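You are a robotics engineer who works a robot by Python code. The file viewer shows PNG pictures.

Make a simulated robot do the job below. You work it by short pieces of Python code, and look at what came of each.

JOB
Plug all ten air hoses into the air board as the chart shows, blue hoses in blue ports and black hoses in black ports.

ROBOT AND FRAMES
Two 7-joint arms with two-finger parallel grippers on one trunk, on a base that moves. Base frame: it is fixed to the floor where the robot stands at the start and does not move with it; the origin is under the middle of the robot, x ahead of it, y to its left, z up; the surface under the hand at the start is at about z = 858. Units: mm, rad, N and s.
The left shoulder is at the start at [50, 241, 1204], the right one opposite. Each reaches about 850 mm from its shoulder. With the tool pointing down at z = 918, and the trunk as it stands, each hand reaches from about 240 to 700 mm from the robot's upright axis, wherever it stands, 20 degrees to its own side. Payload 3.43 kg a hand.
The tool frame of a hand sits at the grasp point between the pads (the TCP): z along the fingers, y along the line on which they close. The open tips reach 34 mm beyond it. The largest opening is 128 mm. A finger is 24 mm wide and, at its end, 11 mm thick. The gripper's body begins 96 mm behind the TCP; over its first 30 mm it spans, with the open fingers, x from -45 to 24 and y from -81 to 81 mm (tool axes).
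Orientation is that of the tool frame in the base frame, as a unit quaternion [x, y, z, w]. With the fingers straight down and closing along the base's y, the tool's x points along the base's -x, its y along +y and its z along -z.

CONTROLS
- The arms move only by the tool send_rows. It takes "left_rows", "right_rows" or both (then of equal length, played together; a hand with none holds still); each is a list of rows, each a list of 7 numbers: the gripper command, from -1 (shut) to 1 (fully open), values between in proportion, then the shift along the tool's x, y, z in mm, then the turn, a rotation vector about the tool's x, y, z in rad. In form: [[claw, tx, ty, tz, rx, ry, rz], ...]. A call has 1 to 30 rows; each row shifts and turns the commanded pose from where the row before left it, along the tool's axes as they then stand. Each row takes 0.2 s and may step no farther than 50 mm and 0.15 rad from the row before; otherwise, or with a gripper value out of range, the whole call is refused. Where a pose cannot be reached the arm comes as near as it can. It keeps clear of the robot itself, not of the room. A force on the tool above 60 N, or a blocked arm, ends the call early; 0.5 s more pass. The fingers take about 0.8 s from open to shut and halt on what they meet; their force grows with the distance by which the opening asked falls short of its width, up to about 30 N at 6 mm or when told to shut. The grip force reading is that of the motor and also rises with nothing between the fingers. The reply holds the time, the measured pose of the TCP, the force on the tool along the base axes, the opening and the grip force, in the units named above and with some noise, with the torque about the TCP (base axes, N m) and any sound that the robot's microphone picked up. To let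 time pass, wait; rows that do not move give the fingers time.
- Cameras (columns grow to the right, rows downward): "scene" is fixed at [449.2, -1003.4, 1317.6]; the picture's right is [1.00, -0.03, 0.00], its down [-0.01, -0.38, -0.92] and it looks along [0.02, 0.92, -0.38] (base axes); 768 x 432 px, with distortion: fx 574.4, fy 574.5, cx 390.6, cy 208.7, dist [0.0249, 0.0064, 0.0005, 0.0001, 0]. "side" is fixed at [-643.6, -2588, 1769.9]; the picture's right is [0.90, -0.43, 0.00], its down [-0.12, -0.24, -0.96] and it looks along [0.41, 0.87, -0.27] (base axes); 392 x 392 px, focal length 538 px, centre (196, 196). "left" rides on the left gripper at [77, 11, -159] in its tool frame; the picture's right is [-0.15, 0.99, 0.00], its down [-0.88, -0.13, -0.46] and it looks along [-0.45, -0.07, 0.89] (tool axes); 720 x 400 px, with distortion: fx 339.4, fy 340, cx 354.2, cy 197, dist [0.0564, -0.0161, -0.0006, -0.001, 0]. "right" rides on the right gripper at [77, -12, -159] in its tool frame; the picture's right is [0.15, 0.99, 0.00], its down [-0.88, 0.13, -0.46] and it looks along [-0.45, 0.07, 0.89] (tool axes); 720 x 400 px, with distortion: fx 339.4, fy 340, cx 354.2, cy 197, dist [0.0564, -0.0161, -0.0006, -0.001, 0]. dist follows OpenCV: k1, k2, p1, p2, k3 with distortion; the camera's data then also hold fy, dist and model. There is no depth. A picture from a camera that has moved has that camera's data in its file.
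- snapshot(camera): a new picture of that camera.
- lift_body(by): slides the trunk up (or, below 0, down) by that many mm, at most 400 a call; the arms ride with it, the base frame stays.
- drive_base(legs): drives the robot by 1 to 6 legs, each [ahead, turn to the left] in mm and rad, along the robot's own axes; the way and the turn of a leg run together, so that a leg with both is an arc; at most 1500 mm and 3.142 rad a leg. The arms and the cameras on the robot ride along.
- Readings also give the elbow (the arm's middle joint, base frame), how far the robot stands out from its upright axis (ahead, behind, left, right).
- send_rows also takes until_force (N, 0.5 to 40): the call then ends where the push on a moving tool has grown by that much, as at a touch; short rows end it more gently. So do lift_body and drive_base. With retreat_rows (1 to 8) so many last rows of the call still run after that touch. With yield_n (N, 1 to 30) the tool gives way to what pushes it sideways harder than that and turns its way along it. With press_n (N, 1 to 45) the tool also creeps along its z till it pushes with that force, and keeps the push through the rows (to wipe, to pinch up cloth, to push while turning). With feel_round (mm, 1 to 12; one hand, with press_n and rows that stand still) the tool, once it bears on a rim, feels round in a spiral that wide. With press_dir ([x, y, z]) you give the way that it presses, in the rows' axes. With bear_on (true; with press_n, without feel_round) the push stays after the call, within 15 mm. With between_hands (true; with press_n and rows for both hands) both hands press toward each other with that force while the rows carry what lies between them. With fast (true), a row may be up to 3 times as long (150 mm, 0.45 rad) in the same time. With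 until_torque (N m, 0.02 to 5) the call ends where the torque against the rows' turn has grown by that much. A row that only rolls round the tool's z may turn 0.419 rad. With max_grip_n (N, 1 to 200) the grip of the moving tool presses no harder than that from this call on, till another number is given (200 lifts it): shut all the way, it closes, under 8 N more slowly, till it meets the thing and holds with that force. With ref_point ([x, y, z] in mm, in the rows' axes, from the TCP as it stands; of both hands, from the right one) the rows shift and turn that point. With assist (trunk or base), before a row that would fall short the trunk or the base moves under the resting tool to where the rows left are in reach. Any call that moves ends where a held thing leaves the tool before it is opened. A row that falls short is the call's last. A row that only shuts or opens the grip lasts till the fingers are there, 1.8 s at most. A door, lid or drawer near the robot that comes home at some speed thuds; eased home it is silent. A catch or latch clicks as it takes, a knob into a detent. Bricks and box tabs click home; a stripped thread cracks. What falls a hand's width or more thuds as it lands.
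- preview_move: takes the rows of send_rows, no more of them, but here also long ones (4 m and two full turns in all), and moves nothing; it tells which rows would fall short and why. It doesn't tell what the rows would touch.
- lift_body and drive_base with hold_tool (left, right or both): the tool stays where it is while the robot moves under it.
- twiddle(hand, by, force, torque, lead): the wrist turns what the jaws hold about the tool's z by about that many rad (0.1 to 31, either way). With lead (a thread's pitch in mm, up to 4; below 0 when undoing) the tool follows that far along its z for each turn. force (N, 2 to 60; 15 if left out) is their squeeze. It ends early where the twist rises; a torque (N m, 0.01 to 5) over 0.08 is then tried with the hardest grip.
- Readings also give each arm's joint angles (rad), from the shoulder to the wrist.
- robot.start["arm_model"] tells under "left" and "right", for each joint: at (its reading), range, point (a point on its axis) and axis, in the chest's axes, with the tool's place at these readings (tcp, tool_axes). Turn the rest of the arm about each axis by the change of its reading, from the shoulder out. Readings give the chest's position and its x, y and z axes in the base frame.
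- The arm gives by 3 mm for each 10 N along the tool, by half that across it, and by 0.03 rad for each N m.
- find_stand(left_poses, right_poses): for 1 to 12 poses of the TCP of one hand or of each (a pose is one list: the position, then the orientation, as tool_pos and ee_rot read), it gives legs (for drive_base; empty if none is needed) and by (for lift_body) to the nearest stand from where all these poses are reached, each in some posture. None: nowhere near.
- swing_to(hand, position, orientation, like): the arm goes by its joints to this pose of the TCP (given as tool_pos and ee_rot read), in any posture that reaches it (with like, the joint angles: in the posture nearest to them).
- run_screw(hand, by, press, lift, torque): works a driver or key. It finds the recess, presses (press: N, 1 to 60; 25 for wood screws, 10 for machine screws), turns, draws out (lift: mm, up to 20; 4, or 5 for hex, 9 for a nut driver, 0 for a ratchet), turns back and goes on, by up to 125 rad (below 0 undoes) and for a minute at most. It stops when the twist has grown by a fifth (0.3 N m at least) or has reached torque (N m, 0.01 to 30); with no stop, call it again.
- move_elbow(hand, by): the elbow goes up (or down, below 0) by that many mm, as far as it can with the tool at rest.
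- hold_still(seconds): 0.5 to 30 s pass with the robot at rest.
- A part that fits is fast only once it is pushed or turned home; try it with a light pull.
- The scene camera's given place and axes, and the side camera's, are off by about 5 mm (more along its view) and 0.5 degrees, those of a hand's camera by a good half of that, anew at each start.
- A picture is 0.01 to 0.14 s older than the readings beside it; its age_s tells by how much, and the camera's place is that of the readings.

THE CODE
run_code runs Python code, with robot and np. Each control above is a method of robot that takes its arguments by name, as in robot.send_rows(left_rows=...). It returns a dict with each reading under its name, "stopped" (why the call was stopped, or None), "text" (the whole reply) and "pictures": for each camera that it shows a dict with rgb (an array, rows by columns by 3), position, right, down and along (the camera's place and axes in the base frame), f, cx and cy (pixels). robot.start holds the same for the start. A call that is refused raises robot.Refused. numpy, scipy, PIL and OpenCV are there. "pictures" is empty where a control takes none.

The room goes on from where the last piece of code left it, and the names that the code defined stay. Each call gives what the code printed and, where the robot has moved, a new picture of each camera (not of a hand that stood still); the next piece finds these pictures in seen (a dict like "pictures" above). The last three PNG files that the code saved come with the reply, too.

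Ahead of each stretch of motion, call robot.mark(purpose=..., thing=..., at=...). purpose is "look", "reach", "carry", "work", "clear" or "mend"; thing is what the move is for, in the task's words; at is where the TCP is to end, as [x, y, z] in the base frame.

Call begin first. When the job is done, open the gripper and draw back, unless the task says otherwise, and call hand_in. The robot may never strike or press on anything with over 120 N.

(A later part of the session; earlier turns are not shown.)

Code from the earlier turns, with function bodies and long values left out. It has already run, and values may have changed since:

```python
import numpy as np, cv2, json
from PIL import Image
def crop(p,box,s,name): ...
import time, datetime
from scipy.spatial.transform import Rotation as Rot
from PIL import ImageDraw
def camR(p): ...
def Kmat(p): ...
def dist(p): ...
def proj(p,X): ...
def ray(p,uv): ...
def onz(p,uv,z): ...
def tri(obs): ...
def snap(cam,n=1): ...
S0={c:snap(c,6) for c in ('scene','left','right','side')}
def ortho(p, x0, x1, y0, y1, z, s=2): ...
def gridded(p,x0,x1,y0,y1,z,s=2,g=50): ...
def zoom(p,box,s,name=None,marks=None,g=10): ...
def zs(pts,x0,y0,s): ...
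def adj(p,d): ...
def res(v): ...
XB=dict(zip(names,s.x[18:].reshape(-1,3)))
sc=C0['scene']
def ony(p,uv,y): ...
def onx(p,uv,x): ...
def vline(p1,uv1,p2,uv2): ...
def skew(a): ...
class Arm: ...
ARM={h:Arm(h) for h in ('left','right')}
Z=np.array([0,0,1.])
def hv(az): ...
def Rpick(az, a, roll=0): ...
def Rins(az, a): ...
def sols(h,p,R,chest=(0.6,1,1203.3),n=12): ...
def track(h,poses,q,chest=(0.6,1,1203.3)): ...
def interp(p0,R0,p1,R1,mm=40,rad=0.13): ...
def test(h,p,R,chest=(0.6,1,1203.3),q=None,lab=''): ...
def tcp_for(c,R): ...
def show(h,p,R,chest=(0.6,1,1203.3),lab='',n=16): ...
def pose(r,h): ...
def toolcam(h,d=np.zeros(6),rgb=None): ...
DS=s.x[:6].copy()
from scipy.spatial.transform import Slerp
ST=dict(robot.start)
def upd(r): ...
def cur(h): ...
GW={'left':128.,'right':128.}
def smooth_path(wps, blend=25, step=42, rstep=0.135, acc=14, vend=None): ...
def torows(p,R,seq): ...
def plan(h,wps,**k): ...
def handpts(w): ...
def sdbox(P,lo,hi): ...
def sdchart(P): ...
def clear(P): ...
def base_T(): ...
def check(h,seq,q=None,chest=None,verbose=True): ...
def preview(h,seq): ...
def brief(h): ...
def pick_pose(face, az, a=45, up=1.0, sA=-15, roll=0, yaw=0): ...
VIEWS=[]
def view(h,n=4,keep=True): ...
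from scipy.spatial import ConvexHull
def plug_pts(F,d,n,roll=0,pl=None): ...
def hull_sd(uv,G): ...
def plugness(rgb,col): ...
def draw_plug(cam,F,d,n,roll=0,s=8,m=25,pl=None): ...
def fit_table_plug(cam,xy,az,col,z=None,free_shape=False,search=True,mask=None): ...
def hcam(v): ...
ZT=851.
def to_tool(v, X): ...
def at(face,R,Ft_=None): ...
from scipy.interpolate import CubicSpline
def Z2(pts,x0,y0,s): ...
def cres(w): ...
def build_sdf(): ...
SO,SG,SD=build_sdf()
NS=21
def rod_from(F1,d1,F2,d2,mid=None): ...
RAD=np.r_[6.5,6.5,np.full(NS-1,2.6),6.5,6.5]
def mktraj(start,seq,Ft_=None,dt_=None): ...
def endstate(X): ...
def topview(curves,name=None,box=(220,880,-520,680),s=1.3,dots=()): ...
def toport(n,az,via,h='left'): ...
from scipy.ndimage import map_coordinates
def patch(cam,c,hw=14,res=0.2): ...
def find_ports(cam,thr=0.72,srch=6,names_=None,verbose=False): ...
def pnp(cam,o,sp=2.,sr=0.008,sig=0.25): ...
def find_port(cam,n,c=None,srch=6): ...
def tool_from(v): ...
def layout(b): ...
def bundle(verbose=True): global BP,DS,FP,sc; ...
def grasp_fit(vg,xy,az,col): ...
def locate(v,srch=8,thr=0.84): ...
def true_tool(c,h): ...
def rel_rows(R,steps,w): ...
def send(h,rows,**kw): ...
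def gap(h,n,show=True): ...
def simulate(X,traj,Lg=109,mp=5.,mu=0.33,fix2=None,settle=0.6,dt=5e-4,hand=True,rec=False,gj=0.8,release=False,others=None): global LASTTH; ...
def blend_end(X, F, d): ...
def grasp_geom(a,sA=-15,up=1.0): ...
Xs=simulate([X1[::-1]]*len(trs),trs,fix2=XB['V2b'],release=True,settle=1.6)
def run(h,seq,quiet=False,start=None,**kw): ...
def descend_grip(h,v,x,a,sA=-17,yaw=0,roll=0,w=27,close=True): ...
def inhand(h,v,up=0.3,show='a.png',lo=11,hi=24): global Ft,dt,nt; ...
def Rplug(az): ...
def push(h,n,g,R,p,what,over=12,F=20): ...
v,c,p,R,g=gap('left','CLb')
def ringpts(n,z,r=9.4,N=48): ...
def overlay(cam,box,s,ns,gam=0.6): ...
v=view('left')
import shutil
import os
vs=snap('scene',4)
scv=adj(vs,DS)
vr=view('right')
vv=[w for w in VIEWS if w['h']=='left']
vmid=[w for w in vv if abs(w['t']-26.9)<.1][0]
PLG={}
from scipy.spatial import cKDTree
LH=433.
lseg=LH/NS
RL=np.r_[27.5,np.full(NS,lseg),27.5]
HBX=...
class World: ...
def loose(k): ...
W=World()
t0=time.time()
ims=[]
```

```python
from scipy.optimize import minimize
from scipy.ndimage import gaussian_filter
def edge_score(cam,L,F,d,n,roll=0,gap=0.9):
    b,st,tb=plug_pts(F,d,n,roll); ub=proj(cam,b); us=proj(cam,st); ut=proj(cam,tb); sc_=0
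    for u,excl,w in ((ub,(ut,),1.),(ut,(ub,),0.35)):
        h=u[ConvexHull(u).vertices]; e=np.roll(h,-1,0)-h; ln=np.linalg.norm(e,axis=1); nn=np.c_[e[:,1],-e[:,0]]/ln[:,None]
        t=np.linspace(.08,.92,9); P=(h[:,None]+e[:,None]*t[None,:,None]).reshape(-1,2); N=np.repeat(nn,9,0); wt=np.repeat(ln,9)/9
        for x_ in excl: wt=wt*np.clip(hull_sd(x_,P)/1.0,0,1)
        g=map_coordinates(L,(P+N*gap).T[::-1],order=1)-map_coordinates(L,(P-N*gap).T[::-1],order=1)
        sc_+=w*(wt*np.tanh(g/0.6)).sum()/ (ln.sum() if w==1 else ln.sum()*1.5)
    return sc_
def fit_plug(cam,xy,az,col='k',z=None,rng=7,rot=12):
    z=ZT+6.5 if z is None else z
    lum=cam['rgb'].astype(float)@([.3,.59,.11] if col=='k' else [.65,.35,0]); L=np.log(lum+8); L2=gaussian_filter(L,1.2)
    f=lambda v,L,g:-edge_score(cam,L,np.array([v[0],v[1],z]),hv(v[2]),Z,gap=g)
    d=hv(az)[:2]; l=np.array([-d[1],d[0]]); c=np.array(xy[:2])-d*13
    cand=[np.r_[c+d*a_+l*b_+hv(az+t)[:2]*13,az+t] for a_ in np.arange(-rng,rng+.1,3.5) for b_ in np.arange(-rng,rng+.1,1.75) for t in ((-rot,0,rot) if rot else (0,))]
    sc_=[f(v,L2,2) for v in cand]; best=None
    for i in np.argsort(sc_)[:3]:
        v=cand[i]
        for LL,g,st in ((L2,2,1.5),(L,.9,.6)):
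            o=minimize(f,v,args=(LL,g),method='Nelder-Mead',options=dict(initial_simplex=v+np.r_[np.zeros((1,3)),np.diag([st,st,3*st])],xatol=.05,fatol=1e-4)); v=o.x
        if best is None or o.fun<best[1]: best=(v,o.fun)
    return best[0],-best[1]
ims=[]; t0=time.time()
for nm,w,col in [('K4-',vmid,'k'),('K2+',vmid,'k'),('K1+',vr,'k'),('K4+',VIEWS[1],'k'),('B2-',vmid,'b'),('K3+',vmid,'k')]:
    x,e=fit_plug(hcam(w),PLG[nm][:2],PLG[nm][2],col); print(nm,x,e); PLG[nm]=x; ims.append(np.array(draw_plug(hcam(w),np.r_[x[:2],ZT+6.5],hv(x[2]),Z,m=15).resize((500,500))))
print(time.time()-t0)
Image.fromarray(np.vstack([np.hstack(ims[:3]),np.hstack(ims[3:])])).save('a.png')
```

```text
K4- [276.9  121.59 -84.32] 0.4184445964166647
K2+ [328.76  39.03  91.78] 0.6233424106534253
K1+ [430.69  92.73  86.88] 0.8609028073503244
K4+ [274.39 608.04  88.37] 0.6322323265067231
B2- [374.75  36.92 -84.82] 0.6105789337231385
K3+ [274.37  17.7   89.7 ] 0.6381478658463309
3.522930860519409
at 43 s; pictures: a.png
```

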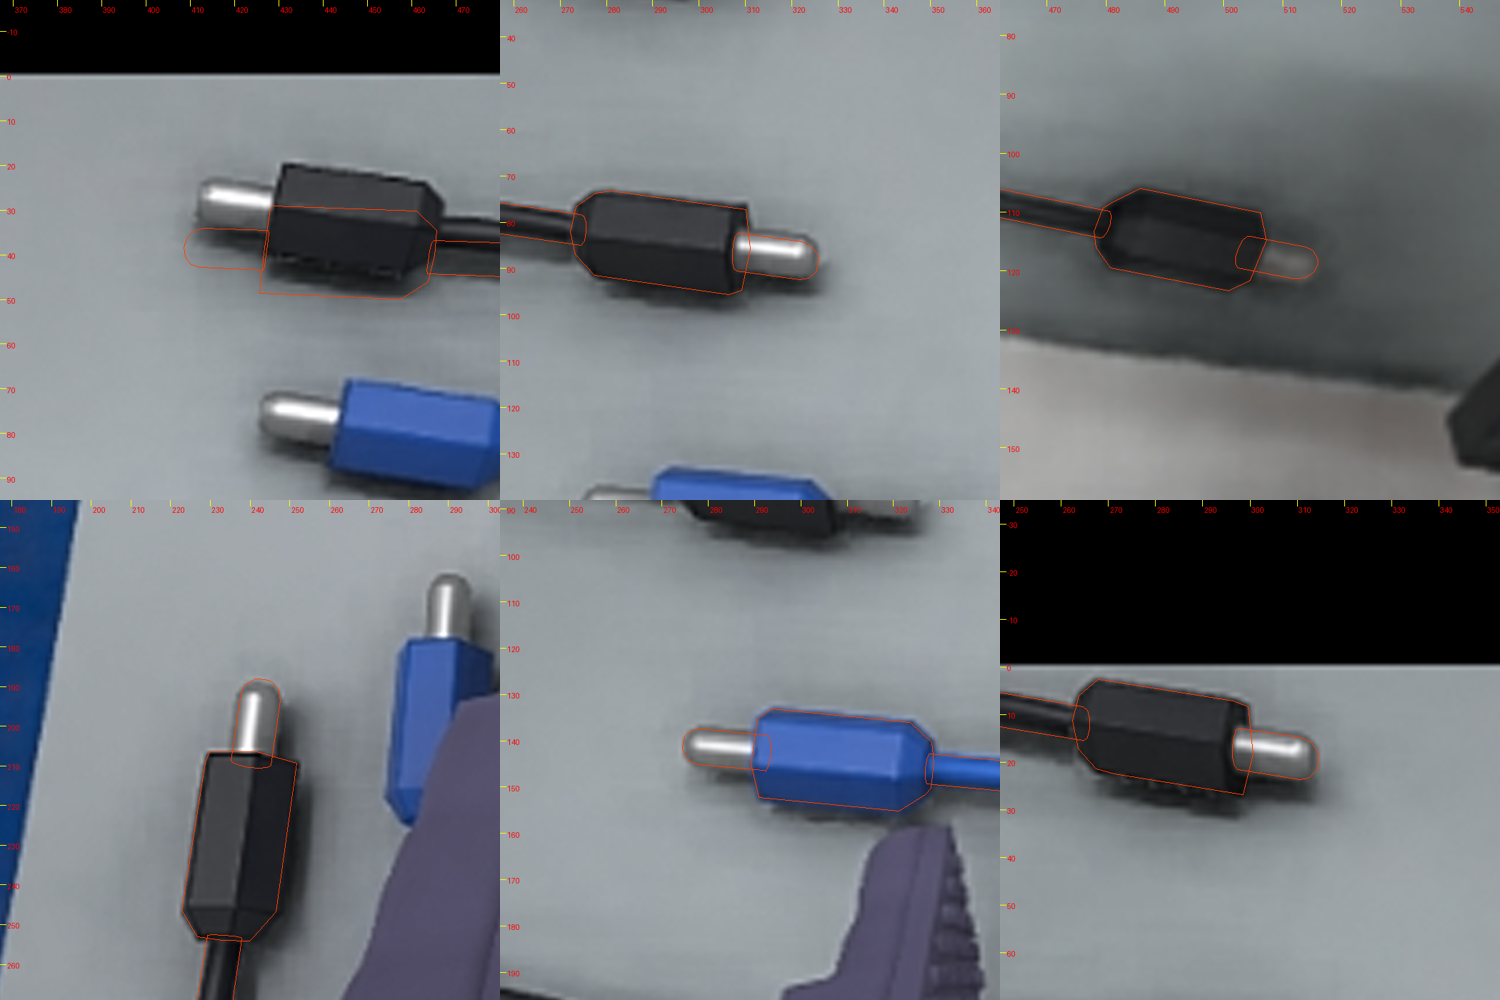

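```python
def sAof(a): return -21.0+(a-35)*0.25
def segdist(A,B): return np.linalg.norm(A[:,None]-B[None],axis=2).min()
def armpts(h,q,p,R,chest):
    c,Rc=chest; Ps=ARM[h].fk(q,(0,0,0))[2]@Rc.T+c
    pts=np.r_[np.linspace(Ps[1],Ps[3],8),np.linspace(Ps[3],Ps[5],8),[p+R@np.array(t) for t in [(0,0,-200),(0,30,-130),(0,-30,-130),(75,0,-165),(0,0,-70),(0,0,-30),(0,0,10)]]]
    return pts,np.r_[np.full(8,55),np.full(8,45),[40,42,42,28,25,25,25]]
class Plan:
    def __init__(s,W):
        s.W=W.copy(); s.H={h:(*cur(h),GW[h]) for h in ARM}; s.q={h:np.array(ST[h+'_joint angles']) for h in ARM}; s.chest=base_T(); s.hold={}; s.seqs=[]; s.kw={}; s.rows=0
    def copy(s):
        import copy; o=copy.copy(s); o.W=s.W.copy(); o.H=dict(s.H); o.q=dict(s.q); o.hold=dict(s.hold); o.seqs=list(s.seqs); return o
    def go(s,lab='',blend=50,sim=True,settle=0.6,rep=True,**wp):
        seqs={}
        for h,w in wp.items():
            full=[s.H[h]]
            for x in w: full.append((np.array(x[0],float),full[-1][1] if x[1] is None else x[1],x[2] if len(x)>2 else full[-1][2]))
            seqs[h]=smooth_path(full,blend=blend)
        n=max(len(x) for x in seqs.values()); s.rows+=n
        for h in seqs:
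            if len(seqs[h])<n: seqs[h]=resample([s.H[h]]+seqs[h],n)
        full={h:seqs.get(h,[s.H[h]]*n) for h in ARM}; c,Rc=s.chest; worst={h:0 for h in ARM}; mg={h:9 for h in ARM}; mins={}; dmin=1e9
        for i in range(n):
            AP={}
            for h in ARM:
                p,R,w=full[h][i]
                if h in seqs:
                    s.q[h],e=ik_hi(h,Rc.T@(p-c),Rc.T@R,s.q[h]); worst[h]=max(worst[h],e); mg[h]=min(mg[h],ARM[h].margin(s.q[h]))
                AP[h]=armpts(h,s.q[h],p,R,s.chest)
                if h in seqs:
                    Hh=handpts(w)@R.T+p
                    for part,PP,rad in (('fing',Hh[:80],0),('body',Hh[80:],0),('arm',AP[h][0][:16],45)):
                        cl=clear(PP); cl['trunk']=sdbox((PP-c)@Rc,(-150,-135,-270),(140,135,120))+(200 if part=='arm' else 0)
                        for k,v in cl.items():
                            if part=='fing' and k in('table','act','valves') : continue
                            mins[h[0]+'-'+part+'-'+k]=min(mins.get(h[0]+'-'+part+'-'+k,1e9),round(v.min()-rad))
            dmin=min(dmin,(np.linalg.norm(AP['left'][0][:,None]-AP['right'][0][None],axis=2)-AP['left'][1][:,None]-AP['right'][1][None]).min())
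        if rep: print(f'[{lab}] {n} rows',' '.join(f'{h}: err {worst[h]:.3f} marg {mg[h]:.2f} q {s.q[h]}' for h in seqs),f'arms {dmin:.0f}',{k:v for k,v in mins.items() if v<30})
        s.last=dict(worst=worst,mg=mg,mins=mins,dmin=dmin)
        if sim: s.W.step({h:[s.H[h]]+full[h] for h in ARM},settle=settle,rep=rep,**s.kw)
        for h in seqs: s.H[h]=seqs[h][-1]
        s.seqs.append(seqs); return s
    def plug_of(s,k,e):
        X=s.W.X[k]; X=X if e else X[::-1]; d=X[-1]-X[-2]; return X[-1],np.degrees(np.arctan2(d[1],d[0]))%360
    def grasp_pose(s,k,e,a,yaw=0):
        F,az=s.plug_of(k,e); return pick_pose(F,az,a,up=0.3,sA=sAof(a),yaw=yaw)
    def grab(s,h,k,e,a):
        Fa,da=grasp_geom(a,sAof(a),0.3); s.hold[h]=(k,e,a,Fa); s.W.end[k][e]=(h,Fa,da); s.W.Th[k]=0; s.H[h]=(*s.H[h][:2],0); return s
    def up(s,h,F,az):   # waypoint with the plug upright
        R=Rins(az,s.hold[h][2]); return (at(F,R,s.hold[h][3]),R,0)
    def tilt(s,h,F,az,pitch):   # plug pointing toward az and pitched down
        R=Rpick(az,s.hold[h][2]-pitch); return (at(F,R,s.hold[h][3]),R,0)
    def seat(s,h,port):
        k,e,_,_=s.hold.pop(h); s.W.end[k][e]=port; s.H[h]=(*s.H[h][:2],26); return s
    def back(s,h,d=70,up=10):
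        p,R,w=s.H[h]; return (p-R[:,2]*d+Z*up,R,26)
    def drive(s,dx,sim=True):
        c,Rc=s.chest; n=max(2,int(abs(dx)/25)); sh=Rc[:,0]*dx
        tr={h:[(s.H[h][0]+sh*i/n,*s.H[h][1:]) for i in range(n+1)] for h in ARM}; s.chest=(c+sh,Rc)
        if sim: s.W.step(tr,settle=.4,**s.kw)
        for h in ARM: s.H[h]=tr[h][-1]
        return s
def resample(seq,n):
    t=np.linspace(0,len(seq)-1,n+1)[1:]; i0=np.arange(len(seq)); P=CubicSpline(i0,np.array([x[0] for x in seq]))(t); Rr=Slerp(i0,Rot.from_matrix([x[1] for x in seq]))(t).as_matrix(); w=np.interp(t,i0,[x[2] for x in seq])
    return list(zip(P,Rr,w))
def ik_hi(h,p,R,q):
    # like the robot: keeps the elbow fairly high
    A=ARM[h]; q=np.array(q); q[2]+=np.clip(-1.95-q[2],-.08,.08); q,e=A.ik(p,R,q,(0,0,0),pull=0.0,it=30,marg=0.03)
    if A.margin(q)<0.2: q,e=A.ik(p,R,q,(0,0,0),pull=0.05,it=30,marg=0.03)
    return q,e
def draw3(P,name,box=(220,880,-520,680),s=1.3):
    ks=list(P.W.X); im=topview([P.W.X[k] for k in ks],None,box,s); d=ImageDraw.Draw(im); x0,x1,y0,y1=box; f=lambda Q:((y1-Q[1])*s,(x1-Q[0])*s)
    for h in ARM:
        pts,rad=armpts(h,P.q[h],*P.H[h][:2],P.chest)
        for Q,r_ in zip(pts,rad): u,w=f(Q); d.ellipse([u-r_*s,w-r_*s,u+r_*s,w+r_*s],outline=(130,130,130))
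    im2=Image.fromarray(S0['scene']['rgb']).point(lambda x:150+x//3).resize((1536,864)); d=ImageDraw.Draw(im2)
    for k in ks: d.line([tuple(u) for u in proj(sc,P.W.X[k])*2],fill=(0,60,230) if k[0]=='B' else (0,0,0),width=3)
    im2=im2.crop((400,60,1450,864)); o=Image.new('RGB',(max(im.width,im2.width),im.height+im2.height)); o.paste(im,(0,0)); o.paste(im2,(0,im.height)); o.save(name)
PLG['K4-'][:]=(269,122,-90)
for k in ('B2','B3','K4','K1','K2','K3'): W.X[k]=loose(k)
W.step({},settle=.6)
P=Plan(W); P.H['left']=(*P.H['left'][:2],26)
# the right hand, flipped, waiting in front
Rw=Rpick(270,40); pw=np.array([390,-190,1000.]); P.q['right']=ARM['right'].ik(pw,Rw,[1.6,.2,-2.1,1.6,1.5,-1.7,-.1])[0]; P.H['right']=(pw,Rw,28); print(P.q['right'])
pp,Rp=P.grasp_pose('B2',0,40)
P.go('to B2+',left=[P.back('left'),((370,330,1010),Rpick(130,0),28),(pp+Z*25,Rp,28),(pp,Rp,28)]); P.grab('left','B2',0,40)
P1=P.copy()
for slide,yend in ((120,200),(200,150),(60,200)):
    P=P1.copy(); F0=P.plug_of('B2',0)[0]; az=95
    P.go('push',left=[P.tilt('left',F0+Z*8-hv(az)*10,az,0),P.tilt('left',F0+Z*12-hv(az)*slide,az,0),P.tilt('left',(365,(F0[1]-slide+yend)/2,890),az,45),P.up('left',(372,yend,920),az+5)])
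draw3(P,'a.png')
```

```text
[ 1.87  0.31 -1.97  1.87  1.7  -1.9  -0.1 ]
[to B2+] 21 rows left: err 0.000 marg 0.04 q [ 1.52  1.26 -2.03  2.05  0.91 -1.72 -0.57] arms 130 {}
   
[push] 18 rows left: err 0.000 marg 0.13 q [ 1.58  1.49 -1.96  2.06  2.29 -0.77 -1.31] arms 198 {}
   B2: moved 330 hand 0 tens 0 free- (array([ 382., -187.,  859.]), -94, 4)
[push] 19 rows left: err 0.000 marg 0.12 q [ 1.55  1.39 -1.94  2.14  2.17 -0.64 -1.12] arms 126 {}
   B2: moved 379 hand 0 tens 0 free- (array([ 392., -238.,  859.]), -88, 4)
[push] 16 rows left: err 0.000 marg 0.19 q [ 1.58  1.49 -1.96  2.06  2.29 -0.77 -1.31] arms 252 {}
   B2: moved 330 hand 0 tens 0 free- (array([ 372., -182.,  859.]), -104, 4)
at 43 s; pictures: a.png
```

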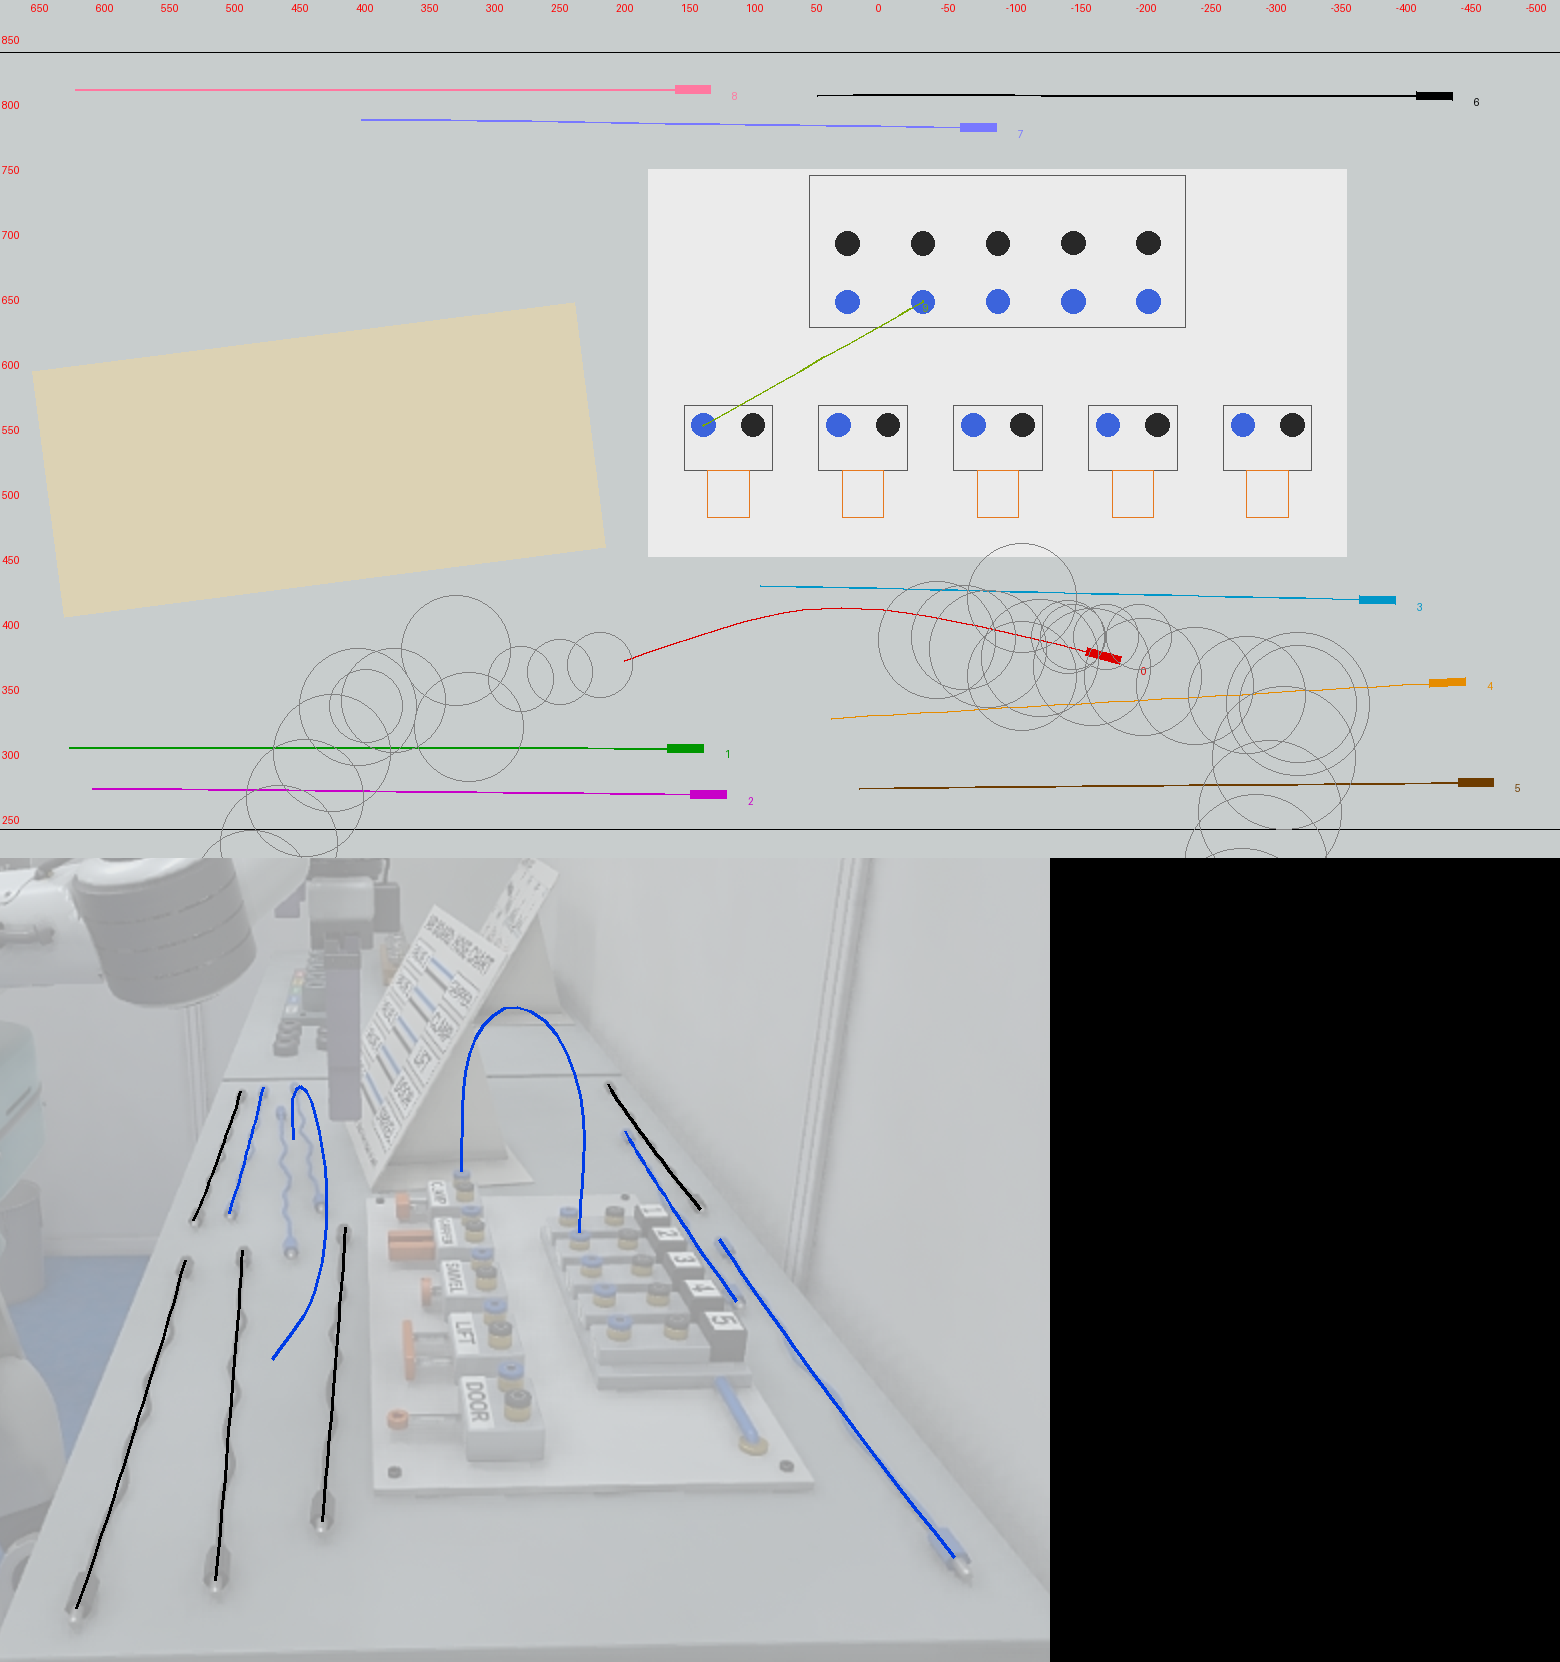

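```python
def push_left(P,k,yend=200,x=372,slide=120):
    F0,az=P.plug_of(k,0)
    P.go('push',left=[P.tilt('left',F0+Z*8-hv(az)*10,az,0),P.tilt('left',F0+Z*12-hv(az)*slide,az,0),P.tilt('left',((F0[0]+x)/2+8,(F0[1]-slide+yend)/2,890),az,45),P.up('left',(x,yend,920),az+5)])
def reach(P,h,k,e,a,via=(),yaw=0,lab='',**kw):
    pp,Rp=P.grasp_pose(k,e,a,yaw); P.go(lab or f'reach {k}{"+-"[e]}',**{h:list(via)+[(pp+Z*28,Rp,28),(pp,Rp,28)]},blend=40,**kw); P.grab(h,k,e,a)
def insert(P,h,port,az,via=(),**other):
    P.go('to '+port,**{h:list(via)+[P.up(h,XB[port]+Z*24,az)]},**other,blend=40); P.go('in',**{h:[P.up(h,XB[port],az)]},rep=False,settle=.2); P.seat(h,port)
P=P1.copy(); push_left(P,'B2')
reach(P,'right','B2',1,45)
F,az=P.plug_of('B2',1)
insert(P,'right','V1b',215,[P.tilt('right',F+Z*35,az,5),P.tilt('right',F+[50,50,90],az-15,50),P.up('right',(540,-45,950),220),P.up('right',(610,0,932),215)],left=[P.up('left',(430,150,950),125)])
draw3(P,'a.png')
P.go('right back',right=[P.back('right',60,-15),((440,-130,1010),Rins(225,50),28),((400,-260,990),Rpick(255,0),28)])
insert(P,'left','GRb',160,[P.up('left',(500,70,945),150)])
P.go('left back',left=[P.back('left',70),((420,130,1020),Rpick(130,-10),28)],settle=1.5)
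draw3(P,'b.png'); P2=P.copy()
```

```text
[push] 18 rows left: err 0.000 marg 0.13 q [ 1.58  1.49 -1.96  2.06  2.29 -0.78 -1.32] arms 198 {}
   B2: moved 330 hand 0 tens 0 free- (array([ 385., -187.,  859.]), -91, 4)
[reach B2-] 6 rows right: err 0.000 marg 0.18 q [ 1.6   0.05 -2.13  1.6   1.57 -1.8  -0.02] arms 161 {}
   B2: moved 0 hand 0 tens 0 free- (array([ 385., -187.,  859.]), -91, 4)
[to V1b] 20 rows right: err 0.000 marg 0.21 q [ 1.64  0.34 -1.94  1.48  1.04 -0.61  0.91] left: err 0.000 marg 0.21 q [ 1.64  1.39 -1.95  2.3   1.41 -0.46 -0.06] arms 160 {}
   B2: moved 346 hand 0 tens 0 twist 138
[right back] 15 rows right: err 0.000 marg 0.25 q [ 1.95  1.01 -1.97  2.04  1.71 -1.42 -0.33] arms 155 {}
   B2: moved 1 hand 0 tens 0 twist 134
[to GRb] 8 rows left: err 0.000 marg 0.18 q [ 1.41  0.6  -1.74  2.05  0.46 -1.13  1.41] arms 232 {}
   B2: moved 170 hand 0 tens 0 twist 100
   B1: moved 20 hand 0 tens 0 twist 1
[left back] 11 rows left: err 0.000 marg 0.24 q [ 2.01  0.72 -1.94  2.03  1.77 -1.2   0.36] arms 237 {}
at 43 s; pictures: a.png, b.png
```

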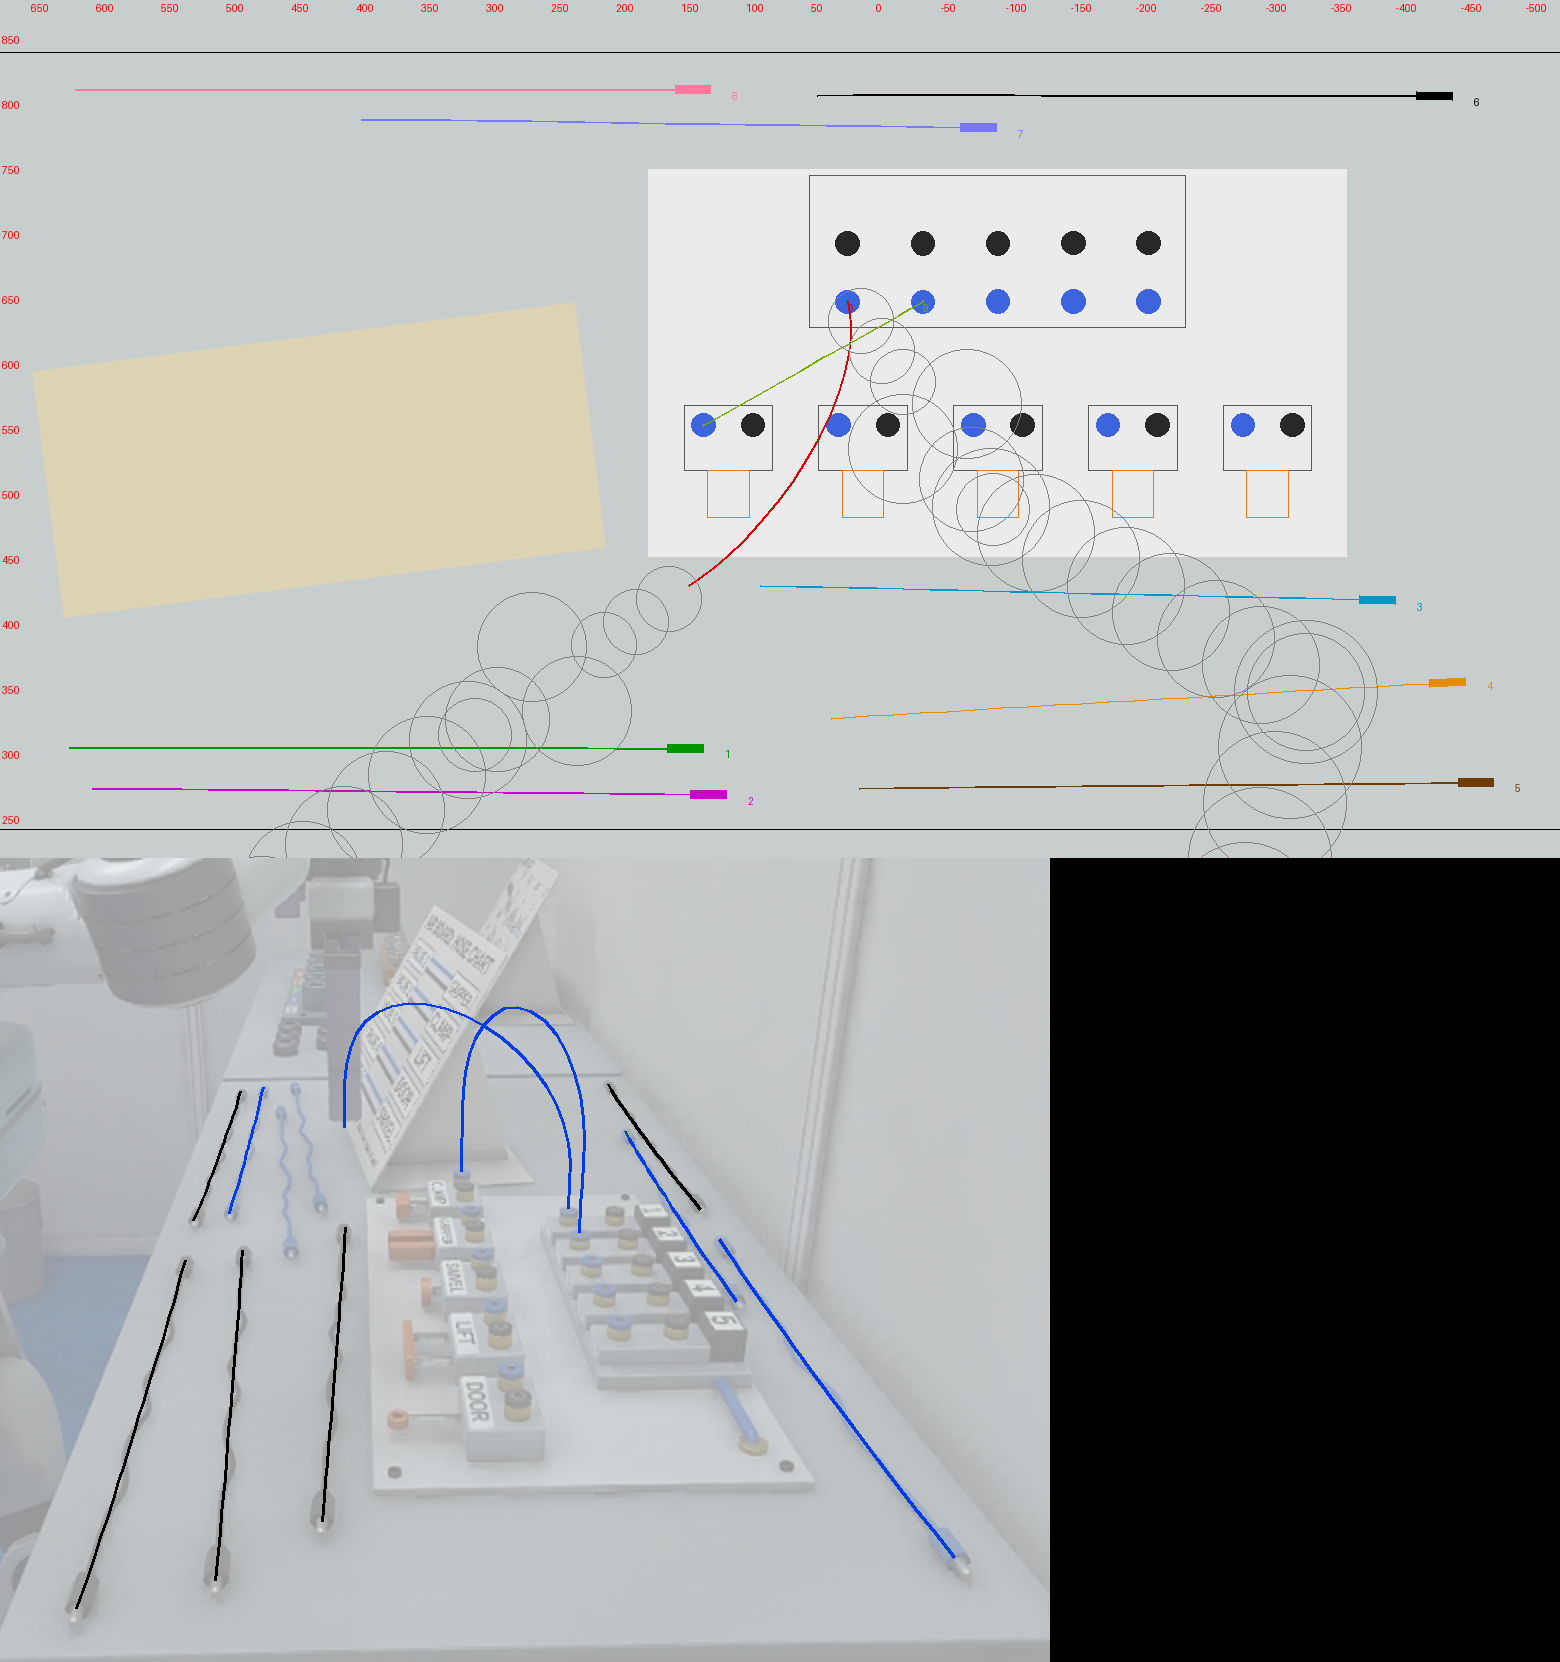

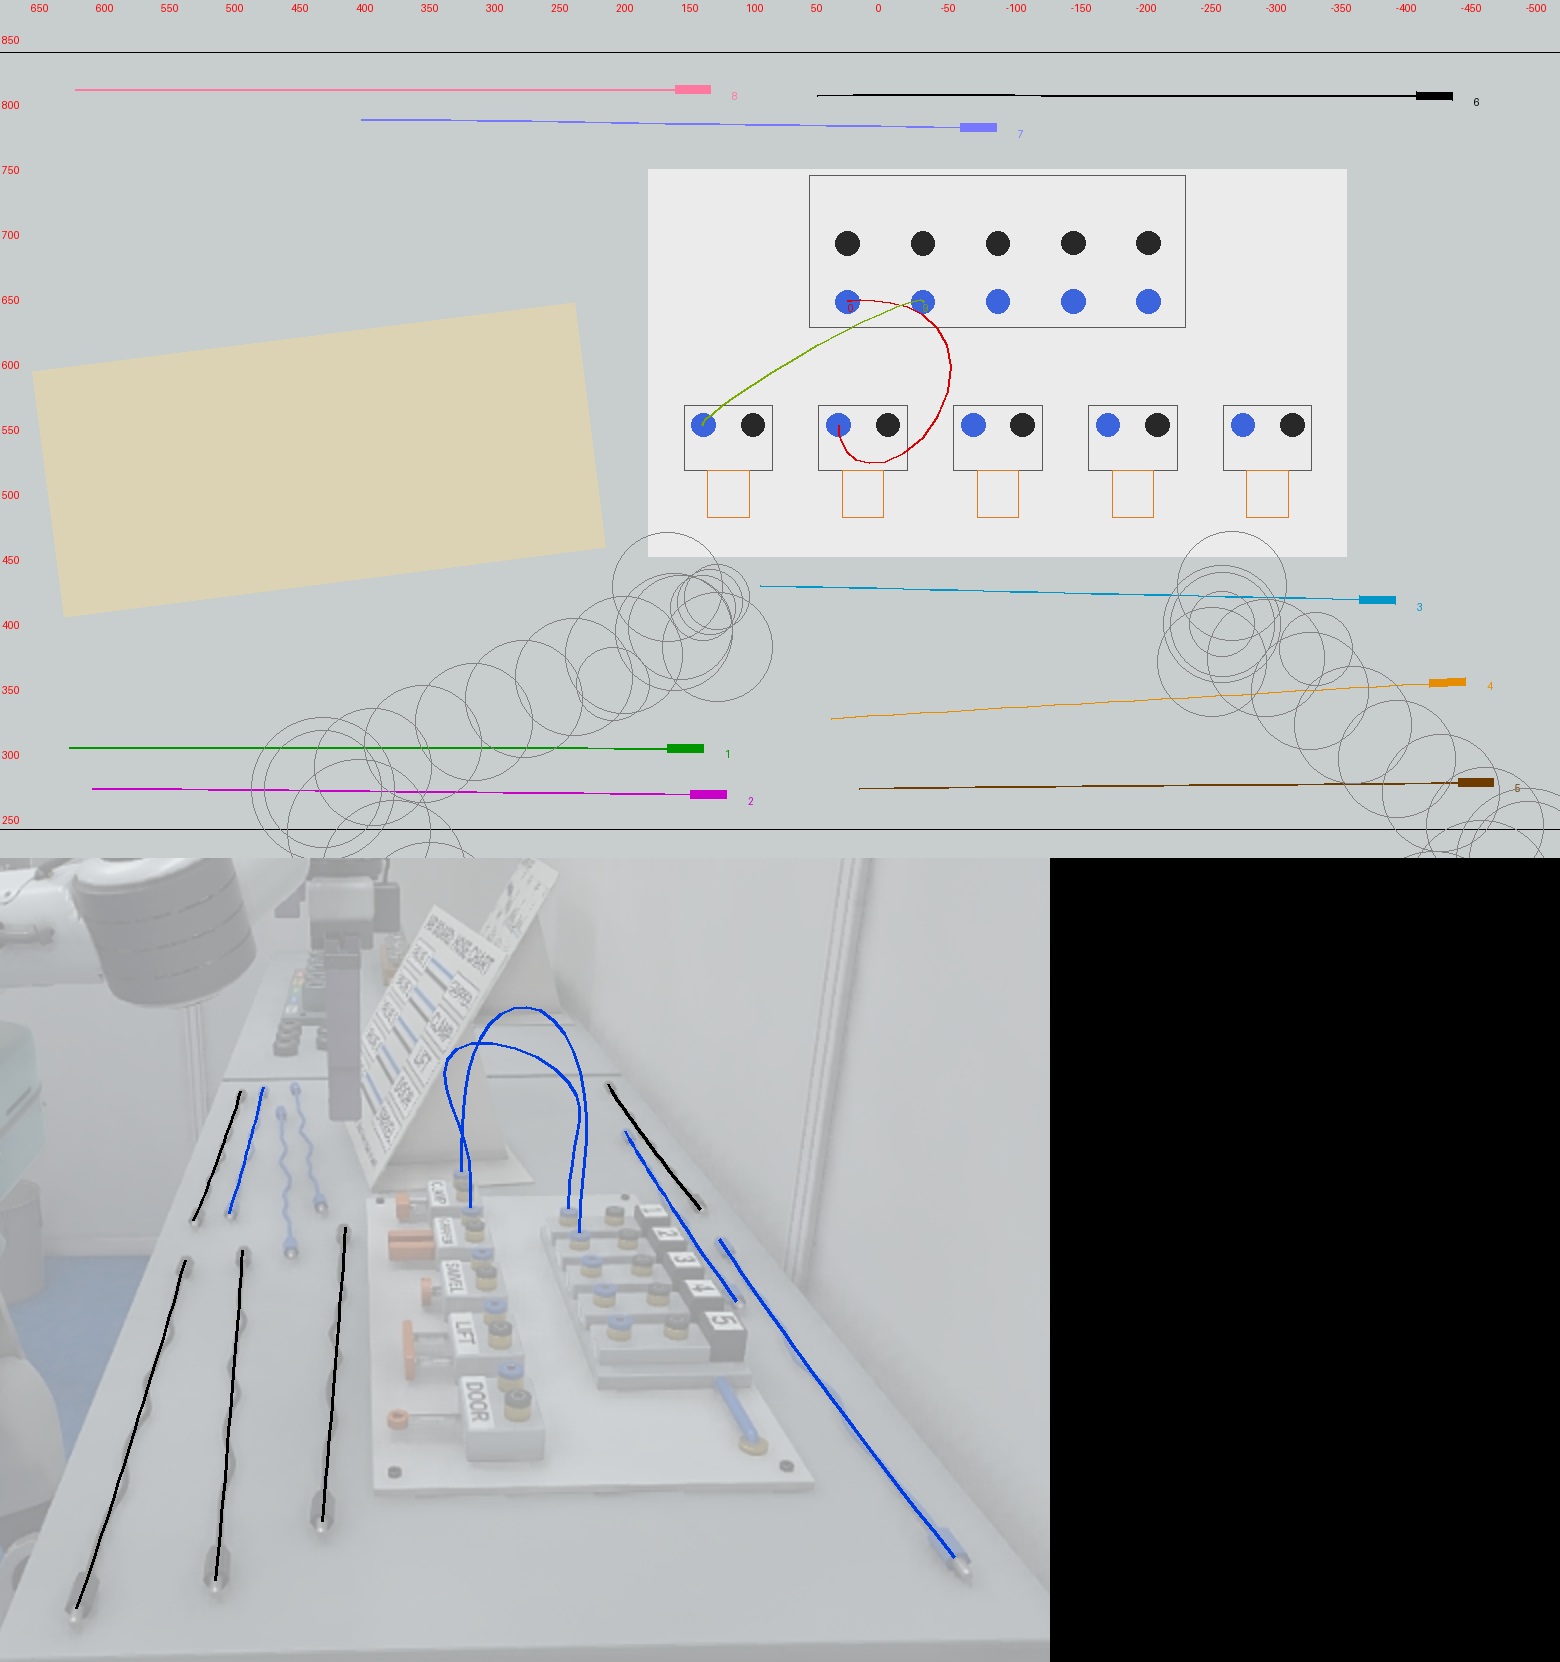

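```python
P=P2.copy()
reach(P,'left','K1',0,38,right=[((415,-400,1000),Rpick(265,0),28)])
F,az=P.plug_of('K1',0)
P.go('left up',left=[P.tilt('left',F+[0,-5,25],az,5),P.tilt('left',F+[0,-50,60],az,50),P.up('left',F+[0,-110,75],az+25)])
reach(P,'right','K1',1,48)
F,az=P.plug_of('K1',1)
P.go('right up',right=[P.tilt('right',F+[0,5,30],az,5),P.tilt('right',F+[10,60,80],az,50),P.up('right',(450,-250,980),272)],left=[P.up('left',(340,0,1000),130)])
P.drive(160)
insert(P,'right','V1k',288,[P.up('right',(690,-130,1020),280),P.up('right',(712,-25,1000),288),P.up('right',(698,15,945),288)],left=[P.up('left',(500,20,1010),145)])
draw3(P,'a.png')
P.go('right back',right=[P.back('right',60,0),((735,-150,1000),Rins(280,48),28)])
insert(P,'left','GRk',160,[P.up('left',(520,5,945),160)])
P.go('left back',left=[P.back('left',60),((450,200,1060),Rpick(130,-20),28)],settle=1.5)
draw3(P,'b.png'); P3=P.copy()
```

```text
[reach K1+] 12 rows left: err 0.000 marg 0.26 q [ 1.58 -0.14 -2.06  1.27  1.6  -1.75 -0.2 ] right: err 0.000 marg 0.47 q [ 1.96  1.29 -1.95  1.85  1.67 -1.54 -0.95] arms 232 {'l-fing-board': -2}
   
[left up] 16 rows left: err 0.000 marg 0.24 q [ 1.52  0.84 -1.89  2.18  0.93 -0.44  0.51] arms 239 {'l-fing-board': 12}
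   K1: moved 160 hand 0 tens 0 free- (array([ 417., -403.,  858.]), -94, 3)
[reach K1-] 10 rows right: err 0.000 marg 0.16 q [ 1.53  0.66 -2.08  1.75  1.15 -1.84 -0.33] arms 143 {'r-fing-board': 16, 'r-body-act': 13}
   K1: moved 5 hand 0 tens 0 free- (array([ 418., -403.,  858.]), -92, 3)
[right up] 15 rows right: err 0.000 marg 0.16 q [ 1.8   1.21 -1.93  1.62  2.38 -1.23 -1.41] left: err 0.176 marg 0.03 q [ 2.04  0.65 -2.17  2.48  0.59 -0.68  1.49] arms 150 {'l-body-trunk': 22, 'r-fing-board': 26, 'r-body-act': 22}
   K1: moved 256 hand 0 tens 0 twist 30
   K1: moved 173 hand 0 tens 0 twist 31
[to V1k] 12 rows right: err 0.000 marg 0.27 q [ 1.61  0.28 -1.95  1.    2.58 -1.12 -1.5 ] left: err 0.244 marg 0.03 q [ 2.51  0.1  -2.3   2.48  0.66 -0.75  2.3 ] arms 179 {'l-body-trunk': -16}
   K1: moved 295 hand 0 tens 0 twist 110
[right back] 8 rows right: err 0.000 marg 0.27 q [ 1.68  0.56 -1.95  0.97  2.59 -1.29 -1.58] arms 181 {}
   K1: moved 1 hand 0 tens 0 twist 106
[to GRk] 6 rows left: err 0.234 marg 0.03 q [ 1.74  0.17 -2.17  2.44  0.4  -1.54  2.19] arms 201 {'l-body-trunk': -35}
   B2: moved 16 hand 0 tens 0 twist 117
   K1: moved 101 hand 0 tens 0 twist 119
   B1: moved 18 hand 0 tens 0 twist 1
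[left back] 10 rows left: err 0.238 marg 0.03 q [ 2.56  1.24 -2.26  2.48  1.91 -1.19  0.26] arms 209 {'l-body-trunk': -38}
at 43 s; pictures: a.png, b.png
```

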